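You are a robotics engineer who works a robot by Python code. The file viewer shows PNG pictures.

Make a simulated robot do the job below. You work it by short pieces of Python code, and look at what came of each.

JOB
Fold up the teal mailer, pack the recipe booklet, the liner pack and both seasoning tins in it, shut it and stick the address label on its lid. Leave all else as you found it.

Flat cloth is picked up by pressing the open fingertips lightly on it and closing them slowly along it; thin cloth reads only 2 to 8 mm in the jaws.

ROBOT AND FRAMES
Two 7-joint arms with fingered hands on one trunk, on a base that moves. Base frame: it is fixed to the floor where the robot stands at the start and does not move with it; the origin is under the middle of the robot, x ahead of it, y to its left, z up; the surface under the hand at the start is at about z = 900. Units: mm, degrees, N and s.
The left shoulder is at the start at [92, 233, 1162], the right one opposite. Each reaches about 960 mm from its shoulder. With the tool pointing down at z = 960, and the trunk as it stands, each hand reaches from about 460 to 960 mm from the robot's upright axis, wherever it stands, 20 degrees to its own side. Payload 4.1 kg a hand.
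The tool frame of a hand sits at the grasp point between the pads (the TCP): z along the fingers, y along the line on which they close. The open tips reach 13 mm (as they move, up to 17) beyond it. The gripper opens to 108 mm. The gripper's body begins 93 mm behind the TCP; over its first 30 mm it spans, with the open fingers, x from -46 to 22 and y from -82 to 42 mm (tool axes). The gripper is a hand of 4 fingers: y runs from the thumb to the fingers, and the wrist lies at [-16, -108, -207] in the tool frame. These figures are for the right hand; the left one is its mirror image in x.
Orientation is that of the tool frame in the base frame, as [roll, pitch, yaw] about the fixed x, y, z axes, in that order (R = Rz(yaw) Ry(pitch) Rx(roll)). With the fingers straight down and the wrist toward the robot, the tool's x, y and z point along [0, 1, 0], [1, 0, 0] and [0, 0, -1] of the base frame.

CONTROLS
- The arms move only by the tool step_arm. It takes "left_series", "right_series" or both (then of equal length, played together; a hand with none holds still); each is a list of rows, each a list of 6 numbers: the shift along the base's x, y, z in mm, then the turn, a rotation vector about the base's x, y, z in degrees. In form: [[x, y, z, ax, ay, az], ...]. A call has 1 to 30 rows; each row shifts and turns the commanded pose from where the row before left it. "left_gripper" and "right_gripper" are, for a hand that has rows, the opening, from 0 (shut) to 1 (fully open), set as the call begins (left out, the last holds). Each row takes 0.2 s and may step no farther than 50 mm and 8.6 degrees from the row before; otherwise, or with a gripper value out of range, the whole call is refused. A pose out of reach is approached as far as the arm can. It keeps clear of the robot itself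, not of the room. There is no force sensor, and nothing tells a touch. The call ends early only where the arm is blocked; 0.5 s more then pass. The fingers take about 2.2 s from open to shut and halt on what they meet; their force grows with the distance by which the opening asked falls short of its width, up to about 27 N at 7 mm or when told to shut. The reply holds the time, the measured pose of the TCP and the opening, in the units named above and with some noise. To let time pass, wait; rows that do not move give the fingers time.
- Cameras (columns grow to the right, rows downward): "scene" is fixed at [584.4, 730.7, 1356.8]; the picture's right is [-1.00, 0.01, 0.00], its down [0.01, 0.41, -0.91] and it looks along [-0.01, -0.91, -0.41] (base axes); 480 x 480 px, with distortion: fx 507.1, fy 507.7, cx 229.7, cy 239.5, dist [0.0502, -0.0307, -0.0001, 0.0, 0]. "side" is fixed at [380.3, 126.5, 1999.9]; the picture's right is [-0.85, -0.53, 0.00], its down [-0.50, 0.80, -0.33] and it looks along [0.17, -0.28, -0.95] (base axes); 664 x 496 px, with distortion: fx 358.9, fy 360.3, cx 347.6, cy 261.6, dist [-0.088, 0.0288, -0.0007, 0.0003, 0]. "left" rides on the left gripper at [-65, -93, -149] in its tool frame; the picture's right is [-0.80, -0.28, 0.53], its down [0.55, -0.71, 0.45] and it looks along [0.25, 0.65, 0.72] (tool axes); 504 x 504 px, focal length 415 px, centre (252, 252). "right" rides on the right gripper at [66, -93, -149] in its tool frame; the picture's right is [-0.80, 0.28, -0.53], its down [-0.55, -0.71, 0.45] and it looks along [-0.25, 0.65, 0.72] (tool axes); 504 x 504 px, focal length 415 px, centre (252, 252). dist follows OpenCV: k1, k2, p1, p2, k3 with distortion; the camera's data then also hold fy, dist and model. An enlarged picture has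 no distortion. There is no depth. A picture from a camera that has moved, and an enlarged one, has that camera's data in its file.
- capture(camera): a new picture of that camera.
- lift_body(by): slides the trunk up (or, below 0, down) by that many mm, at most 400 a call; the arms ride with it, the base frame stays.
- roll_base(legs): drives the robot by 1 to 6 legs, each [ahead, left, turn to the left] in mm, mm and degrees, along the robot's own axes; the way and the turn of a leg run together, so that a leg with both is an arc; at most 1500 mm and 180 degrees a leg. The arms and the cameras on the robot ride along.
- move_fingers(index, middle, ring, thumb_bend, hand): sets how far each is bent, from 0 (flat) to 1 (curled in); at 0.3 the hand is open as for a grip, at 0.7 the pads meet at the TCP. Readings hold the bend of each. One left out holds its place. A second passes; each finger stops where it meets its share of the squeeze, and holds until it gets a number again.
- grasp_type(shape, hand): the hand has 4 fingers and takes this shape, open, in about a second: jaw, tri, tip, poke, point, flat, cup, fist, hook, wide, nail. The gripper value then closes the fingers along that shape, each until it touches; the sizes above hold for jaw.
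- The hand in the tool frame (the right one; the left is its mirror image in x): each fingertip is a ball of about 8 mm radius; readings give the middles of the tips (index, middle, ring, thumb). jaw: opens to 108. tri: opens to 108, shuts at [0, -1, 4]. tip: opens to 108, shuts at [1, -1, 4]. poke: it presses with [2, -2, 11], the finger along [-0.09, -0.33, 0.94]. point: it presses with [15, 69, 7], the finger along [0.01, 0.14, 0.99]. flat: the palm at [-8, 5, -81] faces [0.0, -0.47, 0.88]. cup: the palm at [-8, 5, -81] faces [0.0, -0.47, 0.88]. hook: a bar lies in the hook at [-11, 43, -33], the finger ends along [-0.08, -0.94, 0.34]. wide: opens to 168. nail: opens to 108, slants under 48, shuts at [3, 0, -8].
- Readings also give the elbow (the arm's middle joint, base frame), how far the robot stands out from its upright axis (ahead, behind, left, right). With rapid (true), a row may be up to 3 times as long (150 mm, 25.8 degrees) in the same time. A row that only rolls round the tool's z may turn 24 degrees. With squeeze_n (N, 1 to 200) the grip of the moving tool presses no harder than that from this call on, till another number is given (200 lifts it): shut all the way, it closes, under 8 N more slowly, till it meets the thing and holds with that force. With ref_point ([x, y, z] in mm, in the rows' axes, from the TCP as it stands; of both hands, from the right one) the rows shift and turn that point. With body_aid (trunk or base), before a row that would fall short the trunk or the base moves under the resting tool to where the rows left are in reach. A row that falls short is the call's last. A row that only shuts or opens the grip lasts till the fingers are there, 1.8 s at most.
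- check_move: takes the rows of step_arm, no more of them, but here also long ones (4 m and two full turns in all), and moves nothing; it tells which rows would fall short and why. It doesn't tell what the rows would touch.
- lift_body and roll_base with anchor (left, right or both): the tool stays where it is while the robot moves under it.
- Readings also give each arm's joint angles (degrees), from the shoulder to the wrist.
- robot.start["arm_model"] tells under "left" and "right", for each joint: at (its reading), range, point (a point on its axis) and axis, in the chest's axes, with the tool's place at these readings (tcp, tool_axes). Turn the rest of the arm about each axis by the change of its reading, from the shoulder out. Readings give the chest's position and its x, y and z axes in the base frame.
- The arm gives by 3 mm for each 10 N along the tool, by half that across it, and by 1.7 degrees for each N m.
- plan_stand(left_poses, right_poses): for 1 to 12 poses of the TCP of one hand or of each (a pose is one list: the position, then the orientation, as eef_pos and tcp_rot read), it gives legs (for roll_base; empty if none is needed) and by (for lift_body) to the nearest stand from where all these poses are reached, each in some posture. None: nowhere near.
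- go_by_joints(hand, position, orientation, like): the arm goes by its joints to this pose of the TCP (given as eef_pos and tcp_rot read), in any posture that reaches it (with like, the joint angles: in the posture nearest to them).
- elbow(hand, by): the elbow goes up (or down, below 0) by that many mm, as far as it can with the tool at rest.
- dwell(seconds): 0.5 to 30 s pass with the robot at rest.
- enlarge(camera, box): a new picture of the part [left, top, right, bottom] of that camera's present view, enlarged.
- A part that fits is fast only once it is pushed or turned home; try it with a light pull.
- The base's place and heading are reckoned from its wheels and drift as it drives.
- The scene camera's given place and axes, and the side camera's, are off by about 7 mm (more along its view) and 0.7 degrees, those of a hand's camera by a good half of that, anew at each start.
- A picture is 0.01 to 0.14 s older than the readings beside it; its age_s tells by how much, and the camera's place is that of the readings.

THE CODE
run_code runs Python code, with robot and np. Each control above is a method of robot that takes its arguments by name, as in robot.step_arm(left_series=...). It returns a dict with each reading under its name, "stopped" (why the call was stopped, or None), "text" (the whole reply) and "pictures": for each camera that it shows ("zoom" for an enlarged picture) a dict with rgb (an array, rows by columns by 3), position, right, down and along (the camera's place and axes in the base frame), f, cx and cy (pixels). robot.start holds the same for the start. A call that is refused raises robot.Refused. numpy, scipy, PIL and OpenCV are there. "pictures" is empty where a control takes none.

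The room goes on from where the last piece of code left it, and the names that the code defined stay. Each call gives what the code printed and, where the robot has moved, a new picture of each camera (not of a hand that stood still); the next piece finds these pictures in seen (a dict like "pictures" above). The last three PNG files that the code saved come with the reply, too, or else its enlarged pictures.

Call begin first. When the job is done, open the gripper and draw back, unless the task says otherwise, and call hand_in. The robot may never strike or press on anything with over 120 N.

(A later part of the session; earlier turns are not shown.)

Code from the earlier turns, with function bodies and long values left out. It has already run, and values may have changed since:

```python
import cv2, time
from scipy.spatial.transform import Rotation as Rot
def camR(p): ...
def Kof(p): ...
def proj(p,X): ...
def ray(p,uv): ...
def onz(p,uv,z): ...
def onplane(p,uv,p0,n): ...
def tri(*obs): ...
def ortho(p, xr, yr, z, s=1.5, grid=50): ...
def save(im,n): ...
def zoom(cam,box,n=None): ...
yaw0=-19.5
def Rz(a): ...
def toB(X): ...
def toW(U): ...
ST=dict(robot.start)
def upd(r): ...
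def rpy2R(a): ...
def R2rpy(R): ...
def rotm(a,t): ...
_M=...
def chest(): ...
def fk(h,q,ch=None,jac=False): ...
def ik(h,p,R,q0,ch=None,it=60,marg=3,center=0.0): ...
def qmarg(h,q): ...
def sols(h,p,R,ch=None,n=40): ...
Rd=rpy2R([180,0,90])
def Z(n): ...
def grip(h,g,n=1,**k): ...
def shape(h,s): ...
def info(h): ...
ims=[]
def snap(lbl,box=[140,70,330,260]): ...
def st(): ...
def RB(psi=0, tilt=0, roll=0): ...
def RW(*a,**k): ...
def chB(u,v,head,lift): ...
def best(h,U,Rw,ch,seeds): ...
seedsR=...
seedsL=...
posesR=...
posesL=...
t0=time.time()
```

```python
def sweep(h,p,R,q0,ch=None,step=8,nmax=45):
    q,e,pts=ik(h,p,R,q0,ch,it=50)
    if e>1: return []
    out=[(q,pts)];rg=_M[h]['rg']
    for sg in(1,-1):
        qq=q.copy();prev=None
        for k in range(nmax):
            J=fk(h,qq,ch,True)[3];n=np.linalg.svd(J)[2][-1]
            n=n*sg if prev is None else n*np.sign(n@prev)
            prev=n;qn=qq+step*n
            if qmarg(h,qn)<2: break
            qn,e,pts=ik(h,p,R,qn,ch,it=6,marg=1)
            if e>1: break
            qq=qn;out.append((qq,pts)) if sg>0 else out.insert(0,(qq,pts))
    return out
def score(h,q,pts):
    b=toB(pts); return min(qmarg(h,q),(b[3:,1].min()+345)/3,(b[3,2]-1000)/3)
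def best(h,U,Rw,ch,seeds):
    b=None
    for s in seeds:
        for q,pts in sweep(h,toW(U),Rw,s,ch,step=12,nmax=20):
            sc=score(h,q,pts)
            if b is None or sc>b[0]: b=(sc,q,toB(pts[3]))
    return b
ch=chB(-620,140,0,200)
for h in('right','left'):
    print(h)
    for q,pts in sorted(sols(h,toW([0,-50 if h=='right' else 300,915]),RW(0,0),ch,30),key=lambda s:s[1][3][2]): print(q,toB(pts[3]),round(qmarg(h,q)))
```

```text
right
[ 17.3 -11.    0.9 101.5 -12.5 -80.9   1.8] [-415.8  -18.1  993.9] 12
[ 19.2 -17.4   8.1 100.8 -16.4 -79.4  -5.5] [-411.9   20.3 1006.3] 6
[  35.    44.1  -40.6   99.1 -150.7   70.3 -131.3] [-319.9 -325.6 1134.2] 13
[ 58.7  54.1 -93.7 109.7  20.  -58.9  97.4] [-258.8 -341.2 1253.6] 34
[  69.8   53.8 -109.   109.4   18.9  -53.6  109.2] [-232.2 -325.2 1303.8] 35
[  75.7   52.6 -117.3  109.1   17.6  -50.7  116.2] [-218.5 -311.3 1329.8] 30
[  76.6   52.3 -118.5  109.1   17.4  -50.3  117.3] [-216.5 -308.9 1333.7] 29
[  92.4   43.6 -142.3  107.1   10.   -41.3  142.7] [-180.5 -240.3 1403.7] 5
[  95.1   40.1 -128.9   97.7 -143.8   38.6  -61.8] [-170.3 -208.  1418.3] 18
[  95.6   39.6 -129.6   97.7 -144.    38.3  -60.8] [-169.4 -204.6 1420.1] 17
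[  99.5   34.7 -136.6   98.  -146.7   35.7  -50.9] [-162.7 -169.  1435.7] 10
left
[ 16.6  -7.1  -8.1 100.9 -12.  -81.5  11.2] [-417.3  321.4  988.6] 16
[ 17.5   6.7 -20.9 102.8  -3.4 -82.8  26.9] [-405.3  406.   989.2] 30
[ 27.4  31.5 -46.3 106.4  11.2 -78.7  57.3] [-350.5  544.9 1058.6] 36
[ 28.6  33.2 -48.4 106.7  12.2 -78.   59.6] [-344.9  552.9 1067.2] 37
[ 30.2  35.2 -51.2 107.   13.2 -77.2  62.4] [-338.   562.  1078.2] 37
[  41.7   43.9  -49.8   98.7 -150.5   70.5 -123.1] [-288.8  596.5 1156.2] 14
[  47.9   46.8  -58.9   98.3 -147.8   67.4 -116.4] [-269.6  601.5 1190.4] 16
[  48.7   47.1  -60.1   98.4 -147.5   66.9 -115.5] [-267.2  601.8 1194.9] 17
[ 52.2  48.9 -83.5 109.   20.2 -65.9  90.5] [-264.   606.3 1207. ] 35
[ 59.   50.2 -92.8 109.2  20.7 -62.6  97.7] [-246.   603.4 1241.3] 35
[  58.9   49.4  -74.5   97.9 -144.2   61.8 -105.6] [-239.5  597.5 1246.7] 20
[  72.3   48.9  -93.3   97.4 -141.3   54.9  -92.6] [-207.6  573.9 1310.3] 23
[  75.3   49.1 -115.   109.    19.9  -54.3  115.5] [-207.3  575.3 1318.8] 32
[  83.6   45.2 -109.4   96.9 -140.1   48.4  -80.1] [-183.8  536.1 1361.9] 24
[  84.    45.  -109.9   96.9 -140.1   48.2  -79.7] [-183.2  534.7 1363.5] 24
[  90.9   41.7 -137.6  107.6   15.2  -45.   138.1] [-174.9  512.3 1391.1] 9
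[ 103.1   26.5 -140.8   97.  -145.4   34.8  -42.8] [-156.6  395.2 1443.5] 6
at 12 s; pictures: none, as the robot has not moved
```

```python
def score(h,q,pts):
    b=toB(pts); return min(qmarg(h,q),(b[3:,1].min()+345)/3,max(b[3,2]-1000,-260-b[3,0])/3)
seedsN=[[25,15,-30,100,0,-80,30],[45,45,-70,100,20,-60,80]]
t0=time.time()
for stand in [(-560,100,0,200),(-640,100,0,200),(-640,100,0,280),(-600,160,-10,250),(-600,60,0,250)]:
    ch=chB(*stand)
    print(stand)
    for h,ps in(('right',posesR),('left',posesL)):
        o=[]
        for U,psi,tl in ps:
            b=best(h,U,RW(psi,tl),ch,seedsN); o.append(None if b is None else round(b[0]))
        print('  ',h,o)
print(time.time()-t0)
```

```text
(-560, 100, 0, 200)
   right [29, 29, 15, 19, 9, 20, 31, 20, 38]
   left [38, 42, 64, 59, 42, 57, 23, 42, 41]
(-640, 100, 0, 200)
   right [35, 36, 27, 21, 16, 33, 34, 20, 38]
   left [45, 39, 60, None, None, 65, 28, 40, 42]
(-640, 100, 0, 280)
   right [40, 38, 37, 28, 26, 35, 38, 13, 33]
   left [40, 34, 61, None, None, 60, 39, 35, 41]
(-600, 160, -10, 250)
   right [42, 42, 34, 27, 26, 37, 37, 20, 37]
   left [42, 42, 68, 59, 16, 63, 30, 43, 37]
(-600, 60, 0, 250)
   right [35, 33, 27, 22, 17, 30, 32, 20, 32]
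   left [45, 44, 58, 43, None, 67, 31, 44, 45]
9.705454111099243
at 12 s; pictures: none, as the robot has not moved
```

```python
upd(robot.lift_body(by=250)); st()
def jpath(h,q1,n=6):
    q0=np.array(ST[h+'_joint angles'])
    for s in np.linspace(0,1,n+1):
        q=q0+(np.array(q1)-q0)*s; p,R,pts=fk(h,q)
        print(round(s,2),'tcp',toB(p),'elb',toB(pts[3]),'wr',toB(pts[5]),'W',p)
jpath('right',[30,15,-15,105,-10,-80,10])
print(ST['text'][-400:])
```

```text
left B [  18.2  449.8 1382.8] [-179.9, -0.1, 90.1] q [85.3, 46.9, -50.0, 124.6, 68.5, -107.5, 86.7] elbB [-232.3  709.1 1453. ]
right B [  40.5   18.7 1398.4] [-179.8, -0.1, 90.0] q [46.1, 73.4, 9.1, 119.3, -100.1, 114.1, -140.7] elbB [ -75.4 -272.3 1374.7]
t 15.6 stopped None robot [1.3, -1.6, -0.3] chest [4.7, -0.3, 1391.9] out [648.0, 289.0, 469.0, 665.0]
0.0 tcp [  34.8   18.5 1401.6] elb [ -76.  -269.8 1376.5] wr [ -61.9  -32.9 1608.5] W [ 459.  -344.1 1401.6]
0.17 tcp [   5.7  174.  1444. ] elb [ -56.5 -235.6 1319.5] wr [ -24.4  -20.8 1570.4] W [ 483.4 -187.9 1444. ]
0.33 tcp [  -5.9  227.1 1563.6] elb [ -48.8 -195.9 1262.8] wr [  11.8   -3.4 1526.6] W [ 490.3 -134.  1563.6]
0.5 tcp [  84.   180.4 1643.3] elb [ -53.  -151.7 1208.9] wr [  44.7   21.7 1475.7] W [ 559.4 -208.  1643.3]
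0.67 tcp [ 233.8  120.  1573.2] elb [ -68.4 -103.9 1160.1] wr [  70.4   56.9 1417.9] W [ 680.4 -314.9 1573.2]
0.83 tcp [ 317.4  121.  1365.3] elb [ -93.9  -53.6 1118.7] wr [  84.2  103.6 1355.5] W [ 759.6 -341.8 1365.3]
1.0 tcp [ 256.2  181.8 1138.5] elb [-128.    -1.7 1086.5] wr [  81.7  161.9 1293.2] W [ 722.2 -264.2 1138.5]
10.2, 62.5, 3.8], [-28.5, 62.3, -0.5], [-7.0, -61.1, 1.7]]
right_joint angles: [46.1, 73.4, 9.1, 119.3, -100.1, 114.1, -140.7]
right_elbow: [258.0, -581.5, 1374.7]
trunk travel left (down, up): [-900.0, 40.0]
robot x, y, heading: [1.3, -1.6, -0.3]
stands out: [648.0, 289.0, 469.0, 665.0]
chest position: [4.7, -0.3, 1391.9]
chest axes: [[1.0, 0.0, -0.004], [0.0, 1.0, 0.0011], [0.004, -0.0011, 1.0]]
at 16 s; pictures: scene, right, left, side
```

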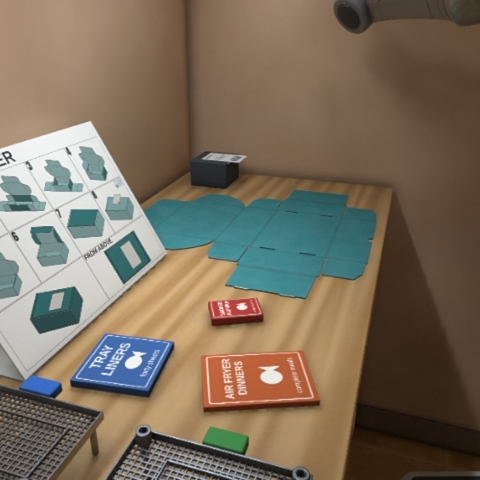

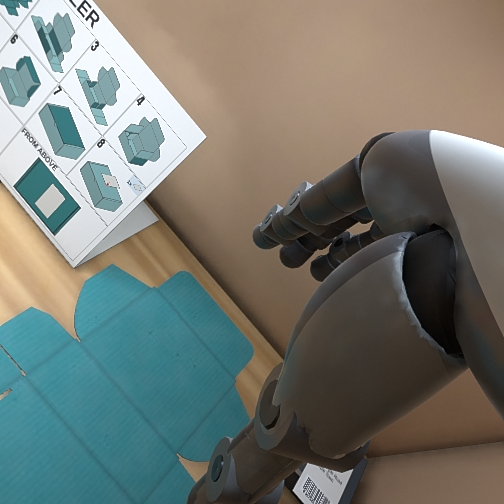

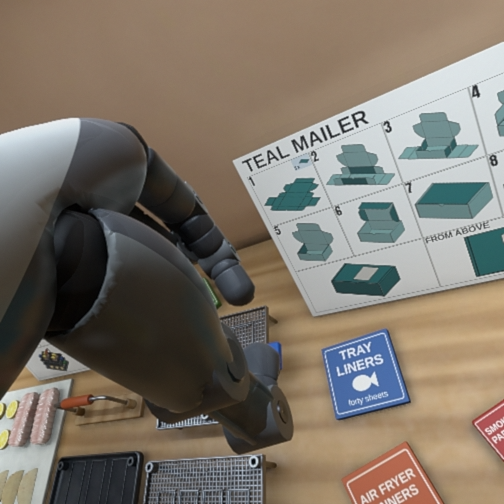

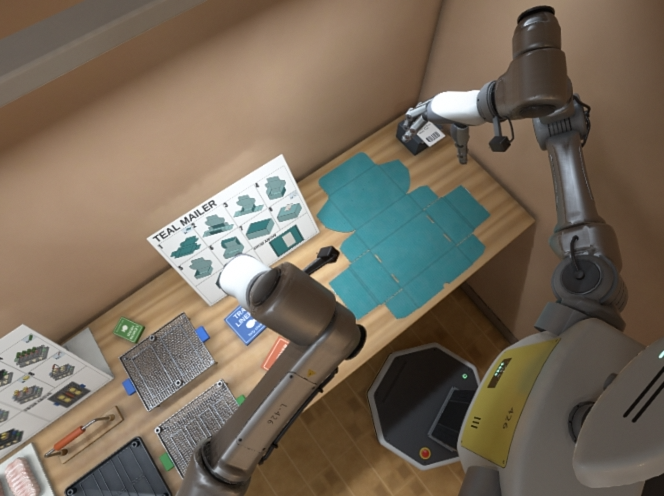

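```python
REF={'side':robot.capture(camera='side')['pictures']['side'],'scene':robot.capture(camera='scene')['pictures']['scene']}
REF['side_blank']=zoom('side',[300,135,510,335]); REF['scene_blank']=zoom('scene',[135,110,400,375])
REF['side_label']=zoom('side',[370,90,480,172],'b.png');REF['scene_label']=zoom('scene',[180,130,260,210],'c.png')
def orthoB(p,ur,vr,z,s=1.5,grid=50):
    us=np.arange(ur[1],ur[0],-1/s);vs=np.arange(vr[1],vr[0],-1/s)
    V,U=np.meshgrid(vs,us)
    uv=proj(p,toW(np.stack([U.ravel(),V.ravel(),np.full(U.size,z)],1))).astype(np.float32)
    im=np.ascontiguousarray(cv2.remap(p['rgb'],uv[:,0].reshape(U.shape),uv[:,1].reshape(U.shape),cv2.INTER_CUBIC))
    if grid:
        for x in np.arange(np.ceil(ur[0]/grid)*grid,ur[1],grid):
            r=int(round((ur[1]-x)*s)); cv2.putText(im,str(int(x)),(2,r+4),0,0.4,(255,255,0),1)
            for y in np.arange(np.ceil(vr[0]/grid)*grid,vr[1],grid):
                c=int(round((vr[1]-y)*s)); cv2.drawMarker(im,(c,r),(255,255,0),0,5,1)
        for y in np.arange(np.ceil(vr[0]/grid)*grid,vr[1],grid):
            c=int(round((vr[1]-y)*s)); cv2.putText(im,str(int(y)),(c-14,12),0,0.4,(255,255,0),1)
    return im
save(orthoB(REF['side_blank'],(-200,440),(-320,320),903,1.5),'a.png')
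jpath('right',[25,28,-20,125,-10,-85,20])
```

```text
0.0 tcp [  34.8   18.5 1401.6] elb [ -76.  -269.8 1376.5] wr [ -61.9  -32.9 1608.5] W [ 459.  -344.1 1401.6]
0.17 tcp [  -9.5  173.6 1432.1] elb [ -63.1 -246.  1326.6] wr [ -41.9  -16.2 1565.1] W [ 469.  -183.1 1432.1]
0.33 tcp [ -49.3  232.5 1542.3] elb [ -59.4 -219.6 1275.8] wr [ -24.6    0.6 1522.1] W [ 451.1 -114.4 1542.3]
0.5 tcp [   9.5  193.4 1633.5] elb [ -64.8 -190.8 1225.8] wr [  -9.8   19.6 1477.8] W [ 493.5 -170.9 1633.5]
0.67 tcp [ 142.5  130.4 1596.2] elb [ -78.9 -159.9 1178.2] wr [   1.4   42.8 1431.3] W [ 597.9 -274.6 1596.2]
0.83 tcp [ 233.7  109.2 1423.5] elb [-101.1 -127.  1134.7] wr [   6.3   71.8 1382.5] W [ 676.7 -325.1 1423.5]
1.0 tcp [ 200.6  131.  1212.1] elb [-130.4  -92.4 1096.8] wr [   1.8  107.5 1333.5] W [ 652.8 -293.5 1212.1]
at 16 s; pictures: b.png, c.png, a.png
```

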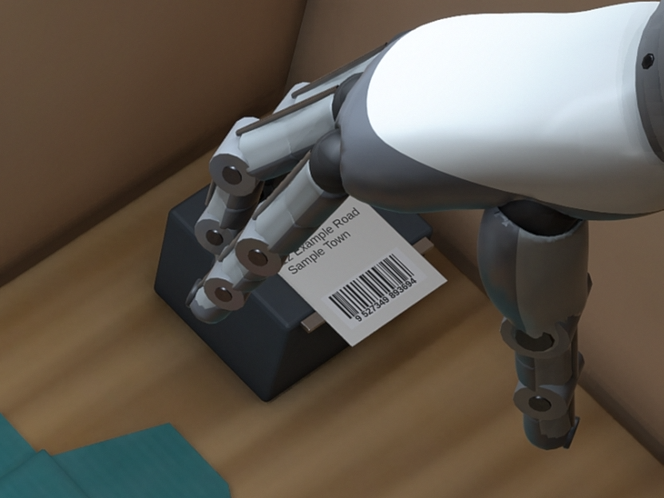

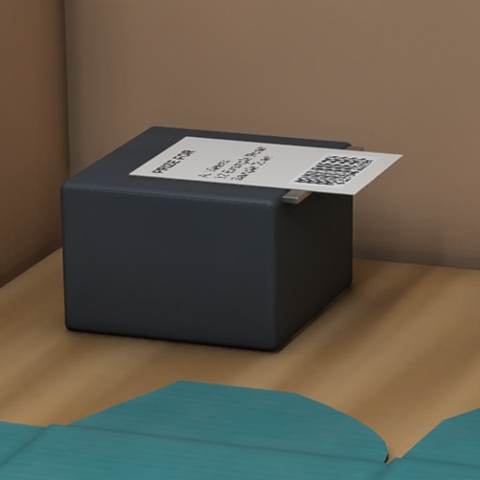

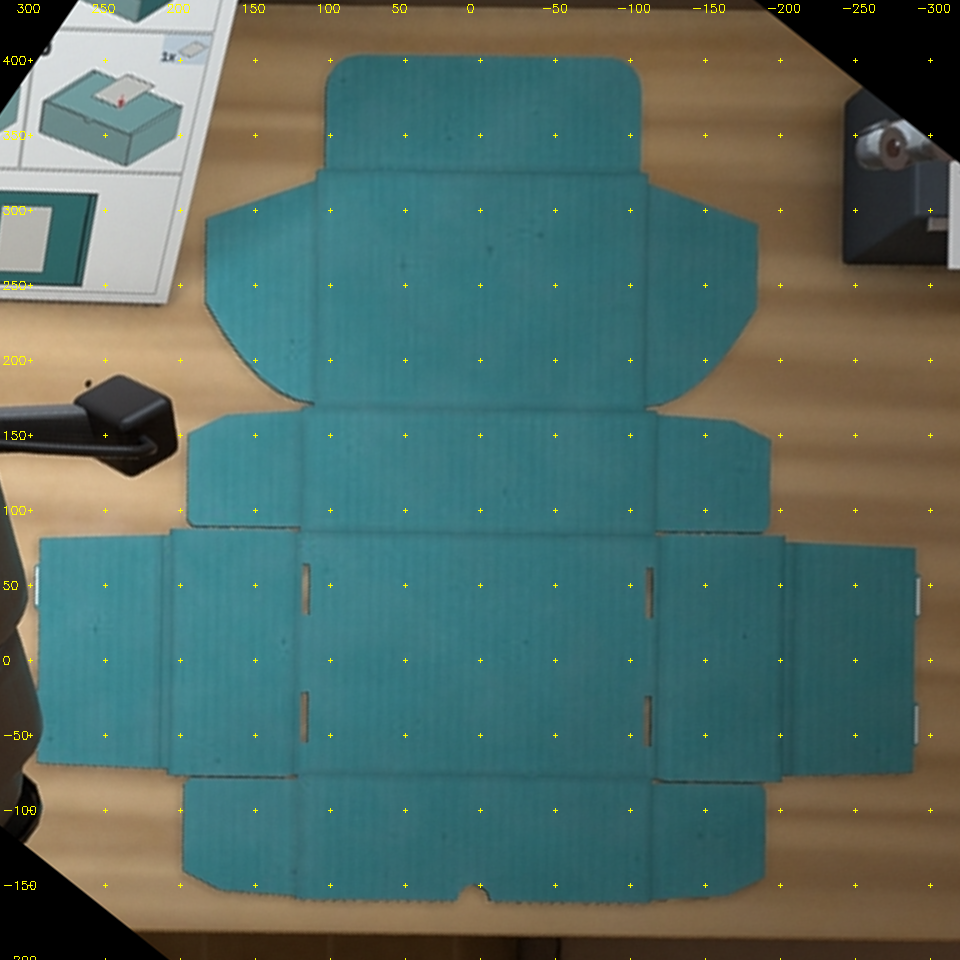

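```python
def jmove(h,q1,n=1):
    q0=np.array(ST[h+'_joint angles'])
    for s in np.linspace(0,1,n+1)[1:]:
        q=q0+(np.array(q1)-q0)*s; p,R,pts=fk(h,q)
        upd(robot.go_by_joints(hand=h,position=list(map(float,p)),orientation=list(map(float,R2rpy(R))),like=list(map(float,q))))
        if ST['stopped']: print('STOP',ST['stopped']); break
upd(robot.step_arm(left_series=[[0,30,-10,0,0,0]]*4)); st()
jmove('right',[25,28,-20,125,-10,-85,20],5); st()
```

```text
left B [ -23.   561.5 1344.6] [-179.9, 0.0, 90.0] q [77.8, 67.6, -52.6, 132.3, 69.0, -92.8, 79.3] elbB [-351.6  792.1 1457.1]
right B [  39.8   18.2 1399.8] [-179.9, -0.1, 90.0] q [45.6, 73.3, 9.3, 119.5, -100.3, 113.9, -140.8] elbB [ -76.1 -271.9 1376.8]
t 17.0 stopped None robot [1.3, -1.6, -0.3] chest [4.5, -0.5, 1393.6] out [646.0, 289.0, 583.0, 665.0]
left B [ -24.6  562.1 1344.7] [-179.9, -0.1, 90.1] q [78.1, 67.9, -53.0, 132.5, 69.2, -92.5, 79.4] elbB [-352.7  790.3 1457. ]
right B [ 202.7  130.2 1210.8] [149.7, 22.1, 86.3] q [38.2, 59.3, -49.5, 128.3, -1.1, -83.6, 58.1] elbB [ -65.6 -215.6 1256.7]
t 30.4 stopped None robot [1.3, -1.6, -0.3] chest [6.1, -0.0, 1393.6] out [720.0, 289.0, 584.0, 608.0]
at 30 s; pictures: scene, right, left, side
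```

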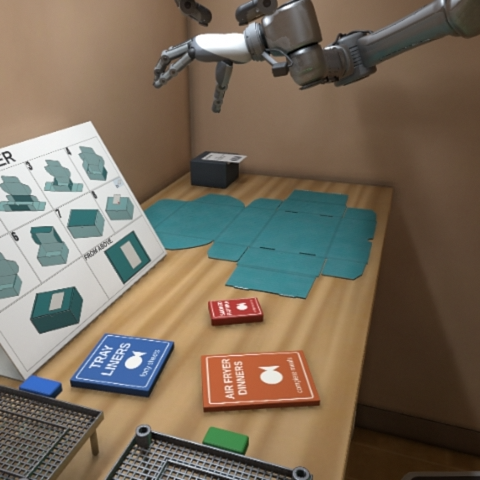

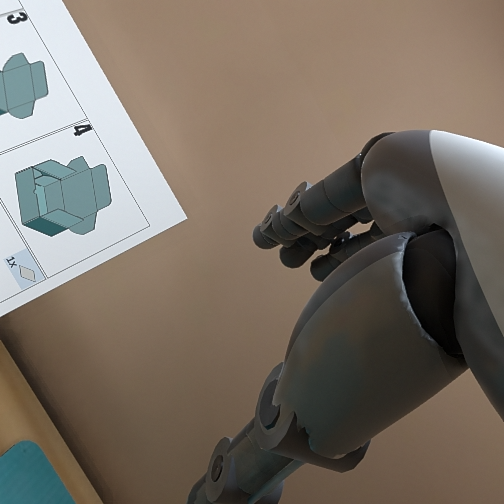

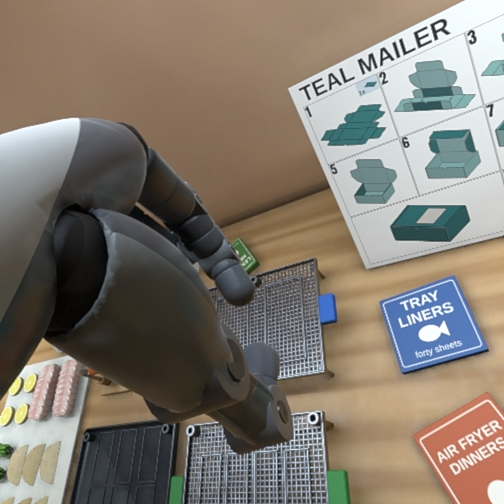

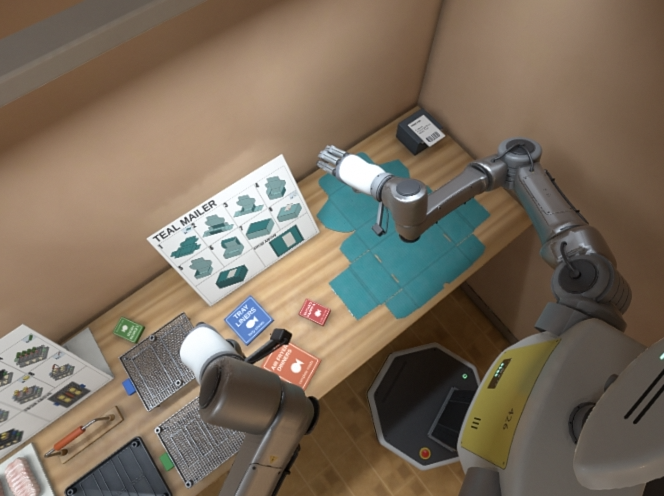

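```python
CMD={}
def meas(h): return np.array(ST[h+'_eef_pos'],float),rpy2R(ST[h+'_tcp_rot'])
def sync(*hs):
    for h in (hs or('left','right')): CMD[h]=meas(h)
def rows_to(p0,R0,p1,R1,v=30,w=7,n=None,ref=None):
    # straight line of the point ref (tool frame); returns list of poses
    ref=np.zeros(3) if ref is None else np.asarray(ref,float)
    rv=Rot.from_matrix(R1@R0.T).as_rotvec();a0=p0+R0@ref;a1=p1+R1@ref
    if n is None: n=max(1,int(np.ceil(max(np.linalg.norm(p1-p0)/v,np.linalg.norm(a1-a0)/v,np.degrees(np.linalg.norm(rv))/w))))
    out=[]
    for s in np.linspace(0,1,n+1)[1:]:
        R=Rot.from_rotvec(rv*s).as_matrix()@R0; out.append((a0+(a1-a0)*s-R@ref,R))
    return out
def play(paths,**kw):
    # paths: {hand:[(p,R),...]} in the base frame
    n=max(len(v) for v in paths.values())
    for i0 in range(0,n,30):
        args={};last={}
        for h,ps in paths.items():
            ps=list(ps)+[ps[-1]]*(n-len(ps));p0,R0=CMD[h];rows=[]
            for p,R in ps[i0:i0+30]:
                rows.append([float(x) for x in np.r_[p-p0,np.degrees(Rot.from_matrix(R@R0.T).as_rotvec())]]);p0,R0=p,R
            args[h+'_series']=rows;last[h]=(p0,R0)
        upd(robot.step_arm(**args,**kw))
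        if ST['stopped']:
            print('STOPPED',ST['stopped']); sync(*paths.keys()); return False
        CMD.update(last)
    return True
def mv(h,U,R=None,ref=None,v=30,w=7,**kw):
    # U: blank-frame place of the tool point ref; R: orientation in the blank's frame
    Rw=CMD[h][1] if R is None else Rz(yaw0)@R
    p=toW(U)-(0 if ref is None else Rw@np.asarray(ref,float))
    return play({h:rows_to(*CMD[h],p,Rw,v,w,ref=ref)},**kw)
def rel(h,d,v=30,**kw):
    p,R=CMD[h]; return play({h:rows_to(p,R,p+Rz(yaw0)@np.array(d,float),R,v)},**kw)
def err(h): 
    p,R=meas(h); return (p-CMD[h][0])@Rz(yaw0), np.degrees(Rot.from_matrix(R@CMD[h][1].T).as_rotvec())@Rz(yaw0)
upd(robot.elbow(hand='right',by=-150)); st(); sync()
mv('right',[60,120,1180],RB(20,15)); st(); print(err('right'))
```

```text
left B [ -24.3  564.1 1344.7] [-179.9, 0.0, 90.1] q [78.2, 67.9, -53.0, 132.4, 69.3, -92.6, 79.4] elbB [-355.7  789.4 1459.4]
right B [ 200.4  131.3 1212.5] [149.7, 22.1, 86.4] q [25.0, 30.0, -21.5, 125.9, -9.6, -85.3, 22.2] elbB [-128.6 -103.9 1101.9]
t 31.7 stopped None robot [1.3, -1.6, -0.3] chest [5.4, 2.0, 1392.4] out [720.0, 289.0, 585.0, 484.0]
left B [ -25.4  567.4 1343.2] [-179.9, 0.1, 90.1] q [78.1, 67.9, -53.1, 132.4, 69.2, -92.5, 79.4] elbB [-355.7  789.4 1459.4]
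right B [  58.4  121.7 1179.5] [165.0, -0.2, 90.5] q [21.1, -5.6, 3.6, 144.6, -6.8, -111.9, -4.0] elbB [-228.    85.3 1047.5]
t 33.4 stopped None robot [1.3, -1.5, -0.3] chest [5.4, 4.9, 1393.3] out [646.0, 289.0, 588.0, 312.0]
(array([-1.6,  1.7, -0.5]), array([0.2, 0.1, 0. ]))
at 33 s; pictures: scene, right, left, side
```

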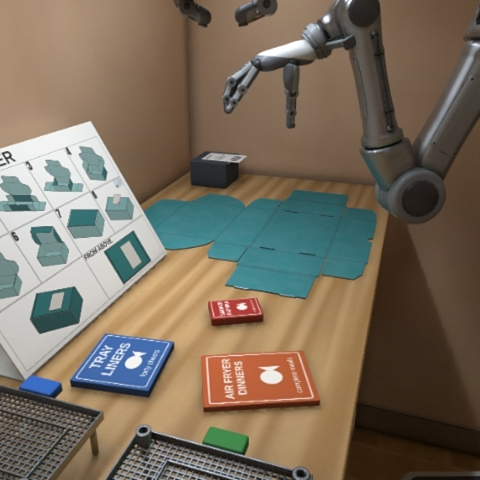

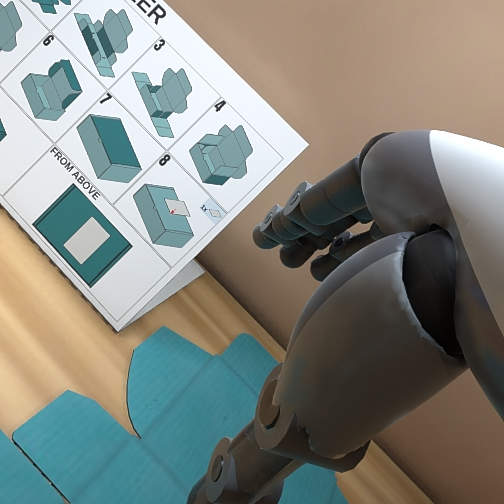

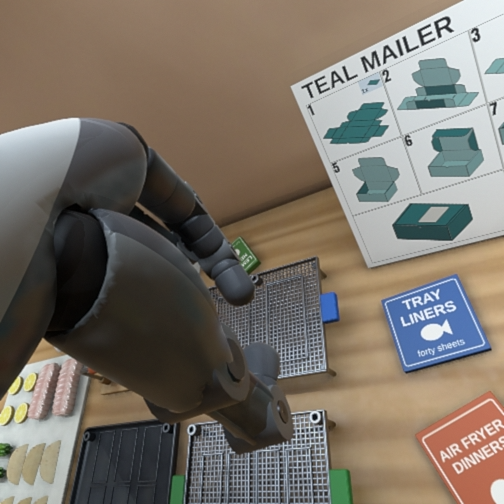

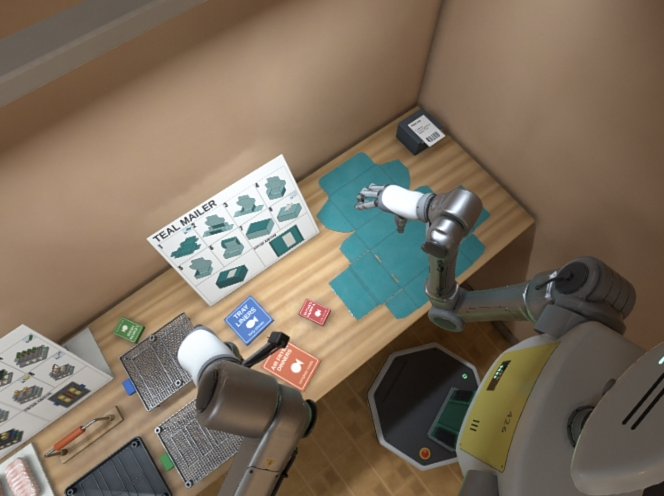

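```python
upd(robot.roll_base(legs=[[-72,-26,0],[0,0,-24]])); st(); sync()
print(toB(np.r_[ST['robot x, y, heading'][:2],0]))
mv('left',[40,380,1200],RB(0,10)); st()
upd(robot.elbow(hand='left',by=-200)); st(); sync()
```

```text
left B [  30.   282.9 1345.3] [-180.0, 0.0, 65.7] q [78.1, 67.9, -53.0, 132.4, 69.2, -92.5, 79.4] elbB [-180.   620.4 1458.8]
right B [ -78.5 -158.1 1178.9] [165.1, 0.1, 66.3] q [21.3, -5.4, 3.3, 144.5, -7.1, -112.0, -4.1] elbB [-353.4  -70.9 1048. ]
t 36.3 stopped None robot [-67.9, -28.4, -24.3] chest [-65.4, -27.1, 1393.8] out [646.0, 289.0, 585.0, 314.0]
[-567.3  140.3    0. ]
left B [  37.4  382.6 1199.2] [170.1, -0.1, 70.5] q [50.8, 78.6, -59.9, 138.1, 32.7, -74.8, 84.8] elbB [-265.8  699.2 1384.7]
right B [ -77.8 -158.4 1179.3] [165.1, 0.1, 66.3] q [21.2, -5.4, 3.4, 144.4, -7.0, -111.9, -4.1] elbB [-353.4  -70.9 1048. ]
t 38.0 stopped None robot [-67.9, -28.3, -24.3] chest [-63.6, -26.1, 1392.4] out [640.0, 289.0, 650.0, 313.0]
left B [  37.8  382.8 1199. ] [170.3, 0.0, 70.3] q [28.0, 49.3, -21.8, 136.0, 27.2, -98.2, 55.1] elbB [-265.8  623.1 1186.7]
right B [ -76.4 -158.7 1179.5] [165.1, 0.1, 66.3] q [21.2, -5.4, 3.3, 144.4, -7.1, -111.9, -4.1] elbB [-353.4  -70.9 1048. ]
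t 39.4 stopped None robot [-67.9, -28.3, -24.3] chest [-64.8, -25.8, 1393.3] out [641.0, 289.0, 587.0, 314.0]
at 39 s; pictures: scene, right, left, side
```

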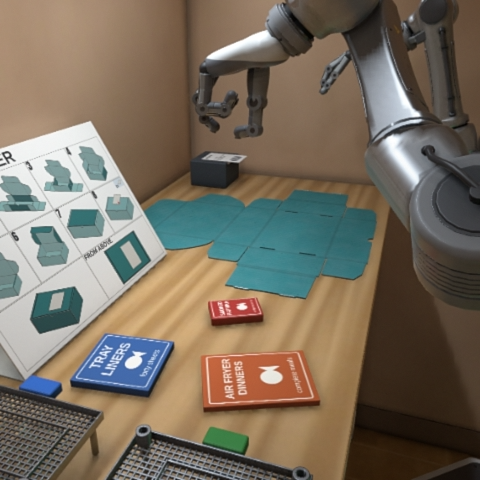

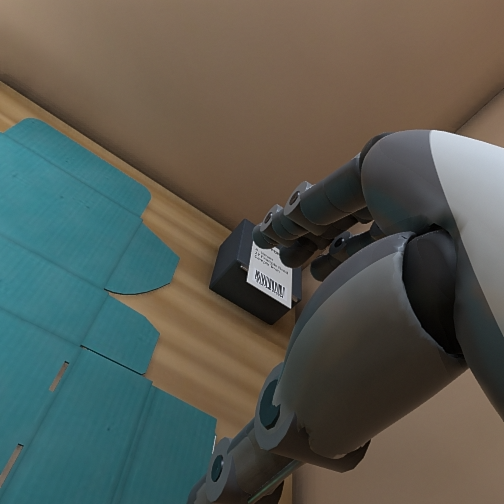

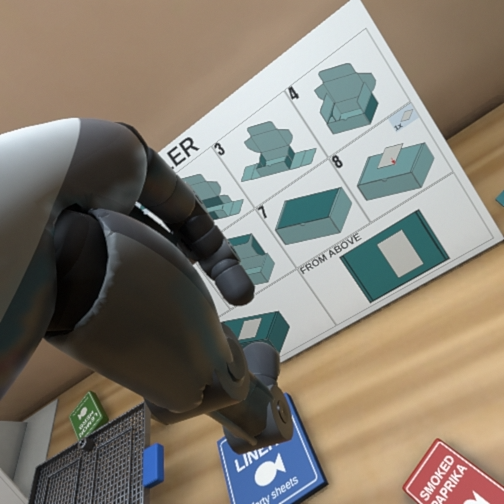

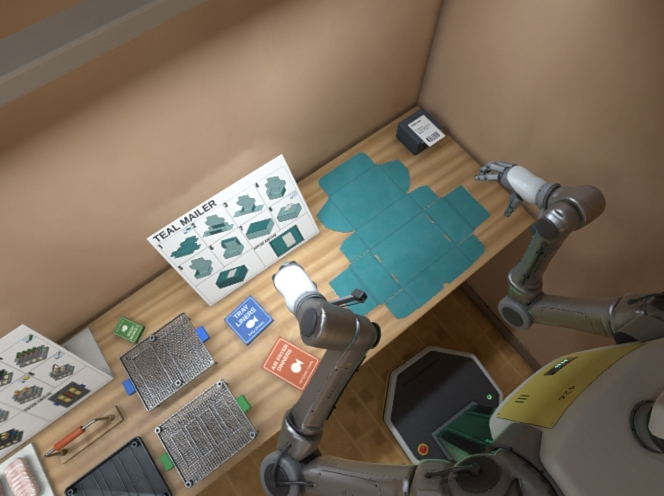

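```python
def cap(c): return robot.capture(camera=c)['pictures'][c]
shape('right','fist');shape('left','fist');sync()
VIEWS=[]
def view(h):
    upd(robot.dwell(seconds=0.5)); p=cap(h); VIEWS.append((h,p))
for U,R in [([-30,-150,1130],RB(0,0)),([-20,-180,1050],RB(35,-10)),([20,-60,1100],RB(-35,0)),([50,-100,1020],RB(0,0,-15)),([-60,0,1020],RB(0,0)),([100,-60,1180],RB(15,-20,15))]:
    mv('right',U,R); view('right'); print(err('right'),toB(ST['right_elbow']),ST['right_joint angles'])
mv('right',[-40,-200,1180],RB(0,10))
for U,R in [([-30,200,1130],RB(0,0)),([0,230,1050],RB(-35,-10)),([20,60,1100],RB(20,0)),([50,120,1020],RB(0,0,15)),([60,240,1060],RB(-80,0)),([100,100,1180],RB(-30,-20,-15))]:
    mv('left',U,R); view('left'); print(err('left'),toB(ST['left_elbow']),ST['left_joint angles'])
mv('left',[0,380,1200],RB(0,10))
ims=[cv2.resize(p['rgb'],(252,252)) for h,p in VIEWS]
save(np.vstack([np.hstack(ims[:6]),np.hstack(ims[6:])]),'a.png')
```

```text
(array([-0.5, -2.5, -0.5]), array([0., 0., 0.])) [-334.2 -138.9 1059.4] [24.2, 5.2, -0.8, 129.0, 5.1, -114.6, 6.7]
(array([-0.5, -4.8,  1.7]), array([ 0.2, -0.1, -0.1])) [-356.3 -286.2 1092.9] [21.5, 28.8, -7.6, 116.7, 44.4, -101.1, -6.9]
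(array([ 1.5, -0.1,  1.5]), array([ 0.1,  0. , -0.1])) [-295.3 -118.4 1074.5] [30.2, 4.2, -24.3, 111.0, -16.8, -115.6, 52.0]
(array([-0.6, -1.2,  0.6]), array([-0.,  0.,  0.])) [-328.2 -209.1 1077.7] [25.9, 18.7, -31.8, 106.9, -1.5, -93.1, 29.0]
(array([-0.7, -2.7, -0.7]), array([-0.3, -0.2,  0. ])) [-406.7 -164.9 1030.2] [13.4, 11.3, -36.2, 124.6, -5.3, -97.8, 36.1]
(array([-0. ,  1.5,  1.5]), array([0. , 0. , 0.1])) [-194.4 -254.6 1235.1] [54.2, 30.0, -23.0, 92.0, 61.7, -102.5, 29.8]
STOPPED stopped in row 6 (right hand): the arm was blocked; the commanded pose is now the measured one
(array([ 0.1, -1.5,  1.5]), array([-0.1,  0.1,  0.2])) [-197.6  489.1 1150.5] [39.8, 29.9, -48.8, 133.9, 18.8, -115.8, 74.1]
(array([ 2.6, -3.4,  3.7]), array([-0.2,  0.1,  0. ])) [-215.5  563.2 1178.5] [37.4, 41.5, -46.4, 122.6, 41.8, -85.7, 38.6]
(array([ 2.5, -3.9,  0.3]), array([-0. ,  0.1,  0.1])) [-124.6  360.4 1222.5] [60.0, 16.2, -66.8, 106.0, 26.7, -115.8, 106.6]
(array([ 1. , -6. , -0.6]), array([ 0.1, -0.2,  0.1])) [-119.2  407.4 1231.6] [60.2, 23.9, -78.7, 101.3, 25.3, -100.2, 86.8]
(array([ 1.7, -4.1,  1.1]), array([-0.2,  0.2,  0. ])) [-149.3  593.7 1381.9] [70.3, 59.2, -82.6, 106.9, 94.6, -37.3, -19.9]
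(array([ 0. , -5.9,  1.2]), array([-0.1, -0.2, -0.1])) [ -89.3  452.4 1458.9] [91.5, 41.0, -85.3, 90.7, 97.4, -56.9, 43.9]
at 77 s; pictures: scene, right, left, side, a.png
```

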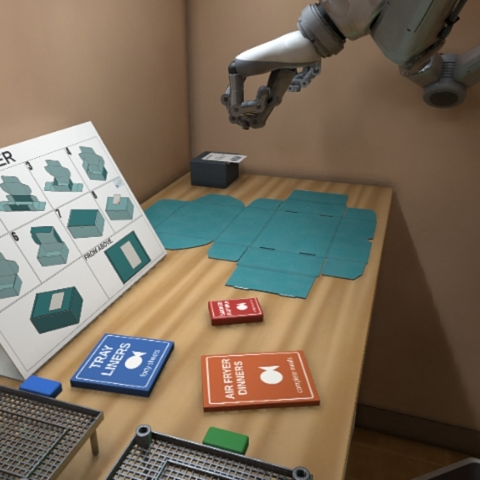

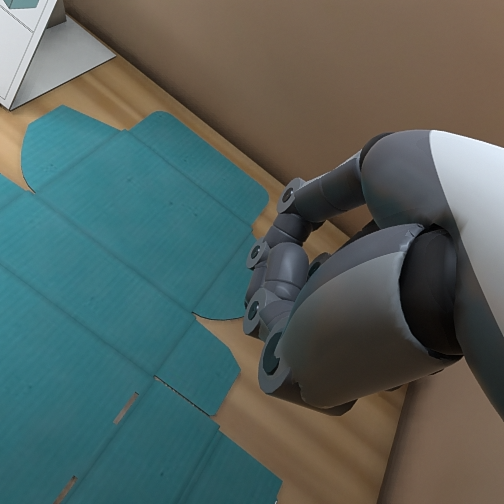

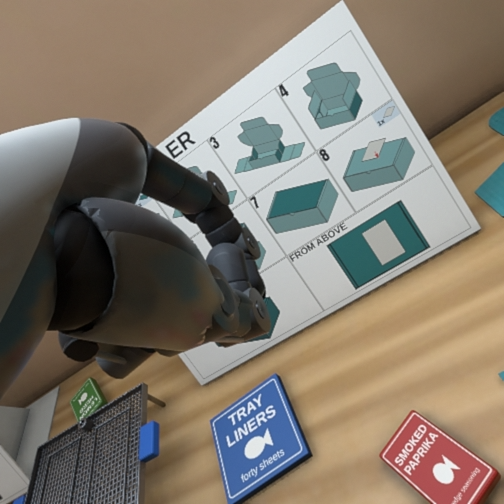

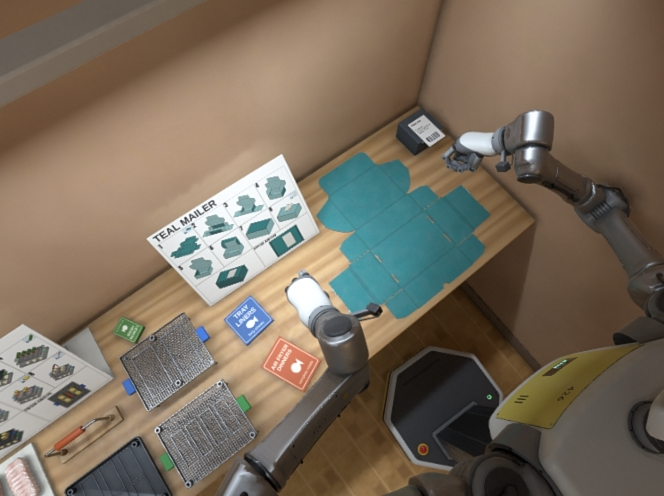

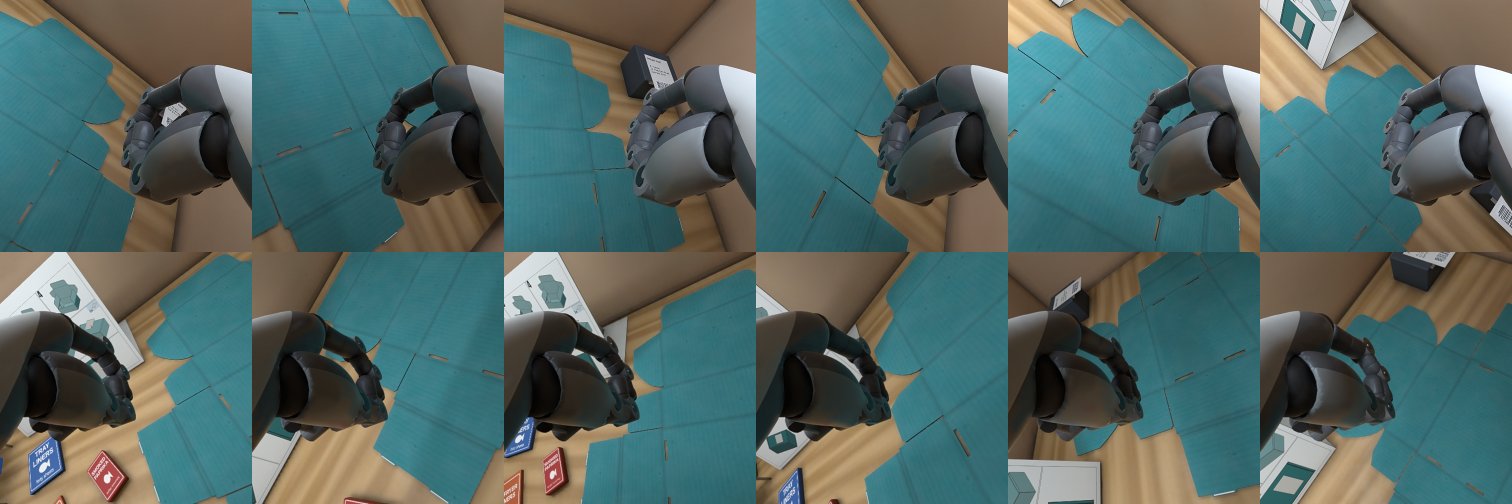

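```python
st(); print(toB(fk('right',ST['right_joint angles'])[2]))
zoom('side',[520,60,664,330],'a.png')
```

```text
left B [   2.2  376.1 1199.8] [169.6, 0.4, 70.5] q [81.2, 86.8, -100.0, 144.3, 25.3, -66.0, 102.8] elbB [-274.5  695.2 1482.9]
right B [  27.1 -131.3 1182.3] [-175.6, -6.4, 78.7] q [38.1, 43.7, -21.1, 122.1, 50.6, -96.7, 41.6] elbB [-290.5 -348.8 1199.3]
t 77.4 stopped None robot [-67.9, -28.4, -24.3] chest [-65.6, -26.2, 1390.2] out [678.0, 289.0, 654.0, 547.0]
[[-513.9  -26.  1390.9]
 [-506.5  -99.2 1395.5]
 [-449.4 -177.2 1333.6]
 [-288.8 -347.6 1199.6]
 [-211.2 -288.4 1250.9]
 [ -62.4 -182.2 1396.5]
 [ -33.7 -173.  1350.6]]
at 77 s; pictures: a.png
```

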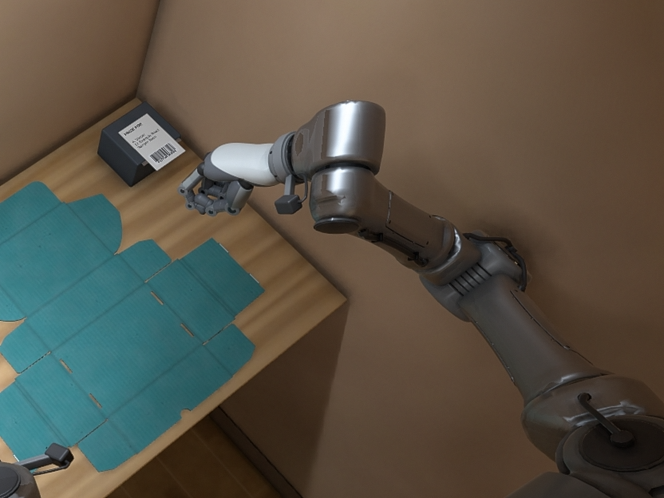

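```python
upd(robot.elbow(hand='right',by=-130)); st(); sync()
def simq(h,q0,path,ch=None,W=None):
    q=np.array(q0,float);p0,R0,_=fk(h,q,ch);out=[]
    for p,R in path:
        q,e,pts=ik(h,p,R,q,ch,it=15,marg=0.5); out.append((q,e,toB(pts)))
    return out
D={'right':[([-30,-150,1130],RB(0,0),[24.2, 5.2, -0.8, 129.0, 5.1, -114.6, 6.7]),([-20,-180,1050],RB(35,-10),[21.5, 28.8, -7.6, 116.7, 44.4, -101.1, -6.9]),([20,-60,1100],RB(-35,0),[30.2, 4.2, -24.3, 111.0, -16.8, -115.6, 52.0]),([50,-100,1020],RB(0,0,-15),[25.9, 18.7, -31.8, 106.9, -1.5, -93.1, 29.0]),([-60,0,1020],RB(0,0),[13.4, 11.3, -36.2, 124.6, -5.3, -97.8, 36.1]),([100,-60,1180],RB(15,-20,15),[54.2, 30.0, -23.0, 92.0, 61.7, -102.5, 29.8])],
'left':[([-30,200,1130],RB(0,0),[39.8, 29.9, -48.8, 133.9, 18.8, -115.8, 74.1]),([0,230,1050],RB(-35,-10),[37.4, 41.5, -46.4, 122.6, 41.8, -85.7, 38.6]),([20,60,1100],RB(20,0),[60.0, 16.2, -66.8, 106.0, 26.7, -115.8, 106.6]),([50,120,1020],RB(0,0,15),[60.2, 23.9, -78.7, 101.3, 25.3, -100.2, 86.8]),([60,240,1060],RB(-80,0),[70.3, 59.2, -82.6, 106.9, 94.6, -37.3, -19.9]),([100,100,1180],RB(-30,-20,-15),[91.5, 41.0, -85.3, 90.7, 97.4, -56.9, 43.9])]}
for h in D:
    for a,b in zip(D[h][:-1],D[h][1:]):
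        path=rows_to(toW(a[0]),Rz(yaw0)@a[1],toW(b[0]),Rz(yaw0)@b[1],10,3)
        o=simq(h,a[2],path); print(h,o[-1][0],np.array(b[2]),o[-1][2][3],toB(fk(h,b[2])[2][3]))
```

```text
left B [   2.8  375.8 1199.8] [169.9, 0.4, 70.4] q [81.5, 86.8, -99.9, 144.4, 25.9, -66.1, 102.5] elbB [-274.5  695.2 1482.9]
right B [  27.4 -131.8 1182.2] [-175.6, -6.5, 78.6] q [36.4, 20.0, -3.8, 119.7, 33.3, -115.1, 22.2] elbB [-264.8 -221.8 1123.2]
t 78.8 stopped None robot [-67.9, -28.3, -24.3] chest [-65.9, -27.1, 1389.2] out [678.0, 289.0, 653.0, 407.0]
right [  23.7   14.     2.9  114.1   32.1 -111.5  -19.6] [  21.5   28.8   -7.6  116.7   44.4 -101.1   -6.9] [-336.  -197.1 1063.8] [-360.  -284.1 1090.1]
right [  29.8    0.4  -21.   109.6  -20.8 -113.9   47.3] [  30.2    4.2  -24.3  111.   -16.8 -115.6   52. ] [-301.6  -91.1 1069.6] [-298.5 -114.6 1071.8]
right [ 26.3  18.1 -31.  106.2  -1.3 -93.1  28.2] [ 25.9  18.7 -31.8 106.9  -1.5 -93.1  29. ] [-324.3 -205.5 1072.9] [-327.5 -208.9 1072.2]
right [ 14.4  10.8 -35.6 124.3  -4.5 -98.7  35.9] [ 13.4  11.3 -36.2 124.6  -5.3 -97.8  36.1] [-400.5 -159.6 1028.6] [-407.2 -162.4 1027. ]
right [  52.8   15.9   -6.9   88.2   44.2 -114.5   18.6] [  54.2   30.   -23.    92.    61.7 -102.5   29.8] [-184.2 -175.7 1197.2] [-192.1 -253.5 1232.6]
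left [ 37.1  41.4 -45.9 122.4  41.9 -86.   37.9] [ 37.4  41.5 -46.4 122.6  41.8 -85.7  38.6] [-216.5  564.4 1172.7] [-215.4  564.3 1174. ]
left [  63.3   18.7  -69.7  106.9   31.4 -113.8  110.2] [  60.    16.2  -66.8  106.    26.7 -115.8  106.6] [-112.3  371.6 1239.1] [-123.8  362.6 1216.5]
left [ 60.2  24.8 -78.4 102.   25.8 -99.8  86.4] [  60.2   23.9  -78.7  101.3   25.3 -100.2   86.8] [-120.4  417.  1228.6] [-120.9  411.4 1226.3]
left [ 69.5  59.4 -81.  106.5  94.7 -38.8 -20.5] [ 70.3  59.2 -82.6 106.9  94.6 -37.3 -19.9] [-153.   599.7 1374. ] [-151.1  597.5 1376.5]
left [ 90.3  41.1 -84.3  90.1  96.9 -57.6  43.1] [ 91.5  41.  -85.3  90.7  97.4 -56.9  43.9] [ -87.5  456.9 1451.8] [ -87.7  454.3 1458.8]
at 79 s; pictures: scene, side
```

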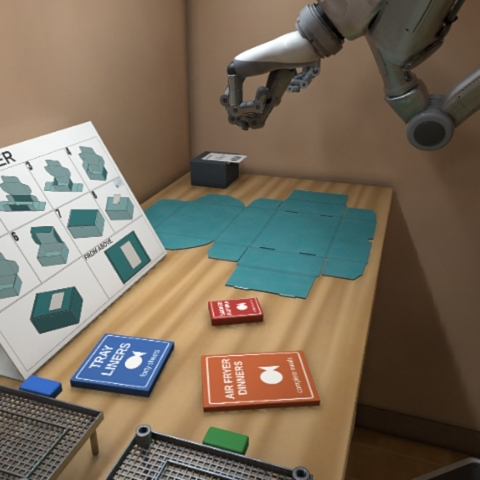

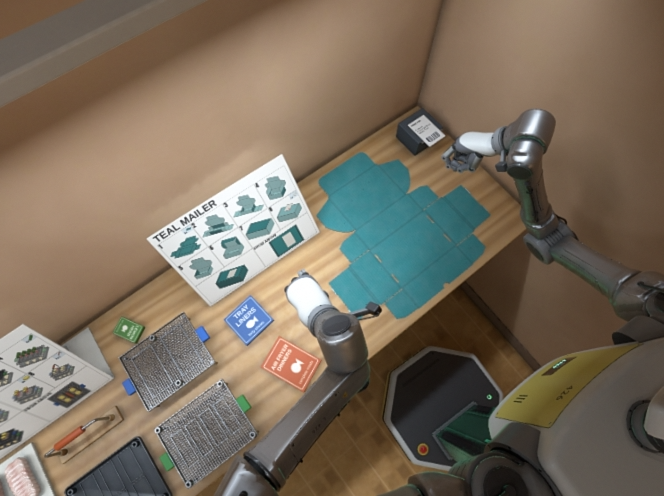

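```python
_play=play
class Guard(Exception): pass
def precheck(h,path,q0=None,verbose=False):
    q0=ST[h+'_joint angles'] if q0 is None else q0
    o=simq(h,q0,path)
    m=min(qmarg(h,q) for q,e,b in o);E=max(e for q,e,b in o)
    vmin=min(b[3:,1].min() for q,e,b in o); ze=min(max(b[3,2]-1000,-265-b[3,0]) for q,e,b in o)
    if verbose: print(h,'marg %.0f err %.1f vmin %.0f elbclr %.0f'%(m,E,vmin,ze),'q',o[-1][0],'elb',o[-1][2][3])
    return m,E,vmin,ze,o
def play(paths,lim=2,**kw):
    for h,ps in paths.items():
        m,E,vmin,ze,o=precheck(h,ps)
        m0=qmarg(h,np.array(ST[h+'_joint angles']))
        if E>3 or vmin<-310 or ze<0 or (m<lim and m<m0-0.3) or (m<lim and vmin<-220):
            raise Guard('%s marg %.1f err %.1f vmin %.0f elbclr %.0f q %s'%(h,m,E,vmin,ze,min(o,key=lambda t:qmarg(h,t[0]))[0]))
    return _play(paths,**kw)
from scipy import ndimage as ndi
def tealness(rgb):
    f=rgb.astype(np.float32)+4; return ((f[...,1]+f[...,2])/2-f[...,0])
def edgepts(p):
    rgb=cv2.GaussianBlur(p['rgb'],(0,0),0.7);t=tealness(rgb)
    m=(t>25).astype(np.uint8); n,lab,stt,_=cv2.connectedComponentsWithStats(m)
    m=(lab==1+np.argmax(stt[1:,4])).astype(np.uint8)
    cs,_=cv2.findContours(m,cv2.RETR_CCOMP,cv2.CHAIN_APPROX_NONE)
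    P=np.vstack([c[:,0] for c in cs]).astype(float)
    g=cv2.GaussianBlur(m.astype(np.float32),(0,0),1.5);gx=cv2.Sobel(g,5,1,0);gy=cv2.Sobel(g,5,0,1)
    ix=P[:,0].astype(int);iy=P[:,1].astype(int);N=-np.stack([gx[iy,ix],gy[iy,ix]],1);N/=np.linalg.norm(N,axis=1)[:,None]+1e-9
    s=np.arange(-4,6.01,0.25);Q=P[:,None]+s[None,:,None]*N[:,None]
    T=ndi.map_coordinates(t,[Q[...,1],Q[...,0]],order=1,mode='nearest')
    V=ndi.map_coordinates(rgb.astype(np.float32).sum(2),[Q[...,1],Q[...,0]],order=1,mode='nearest')
    H,W=t.shape
    ok=(T[:,0]>35)&(T[:,-1]<-30)&(P[:,0]>7)&(P[:,1]>7)&(P[:,0]<W-8)&(P[:,1]<H-8)&(V.min(1)>0.9*np.minimum(V[:,0],V[:,-1]))
    out=[]
    for i in np.where(ok)[0]:
        mid=(T[i,0]+T[i,-1])/2;k=np.argmax(T[i]<mid);f=(T[i,k-1]-mid)/(T[i,k-1]-T[i,k]);out.append(P[i]+N[i]*(s[k-1]+0.25*f))
    return np.array(out)
VS=[('side',REF['side_blank']),('scene',REF['scene_blank'])]+VIEWS
EP=[edgepts(p) for h,p in VS]
print([len(e) for e in EP])
ims=[]
for (h,p),e in list(zip(VS,EP))[:3]:
    im=p['rgb'].copy(); im[e[:,1].round().astype(int),e[:,0].round().astype(int)]=(255,0,0); ims.append(cv2.resize(im,(int(im.shape[1]*500/im.shape[0]),500)))
save(np.hstack(ims),'a.png')
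```

```text
[1154, 579, 577, 230, 492, 392, 498, 440, 592, 428, 590, 478, 438, 603]
at 79 s; pictures: a.png
```

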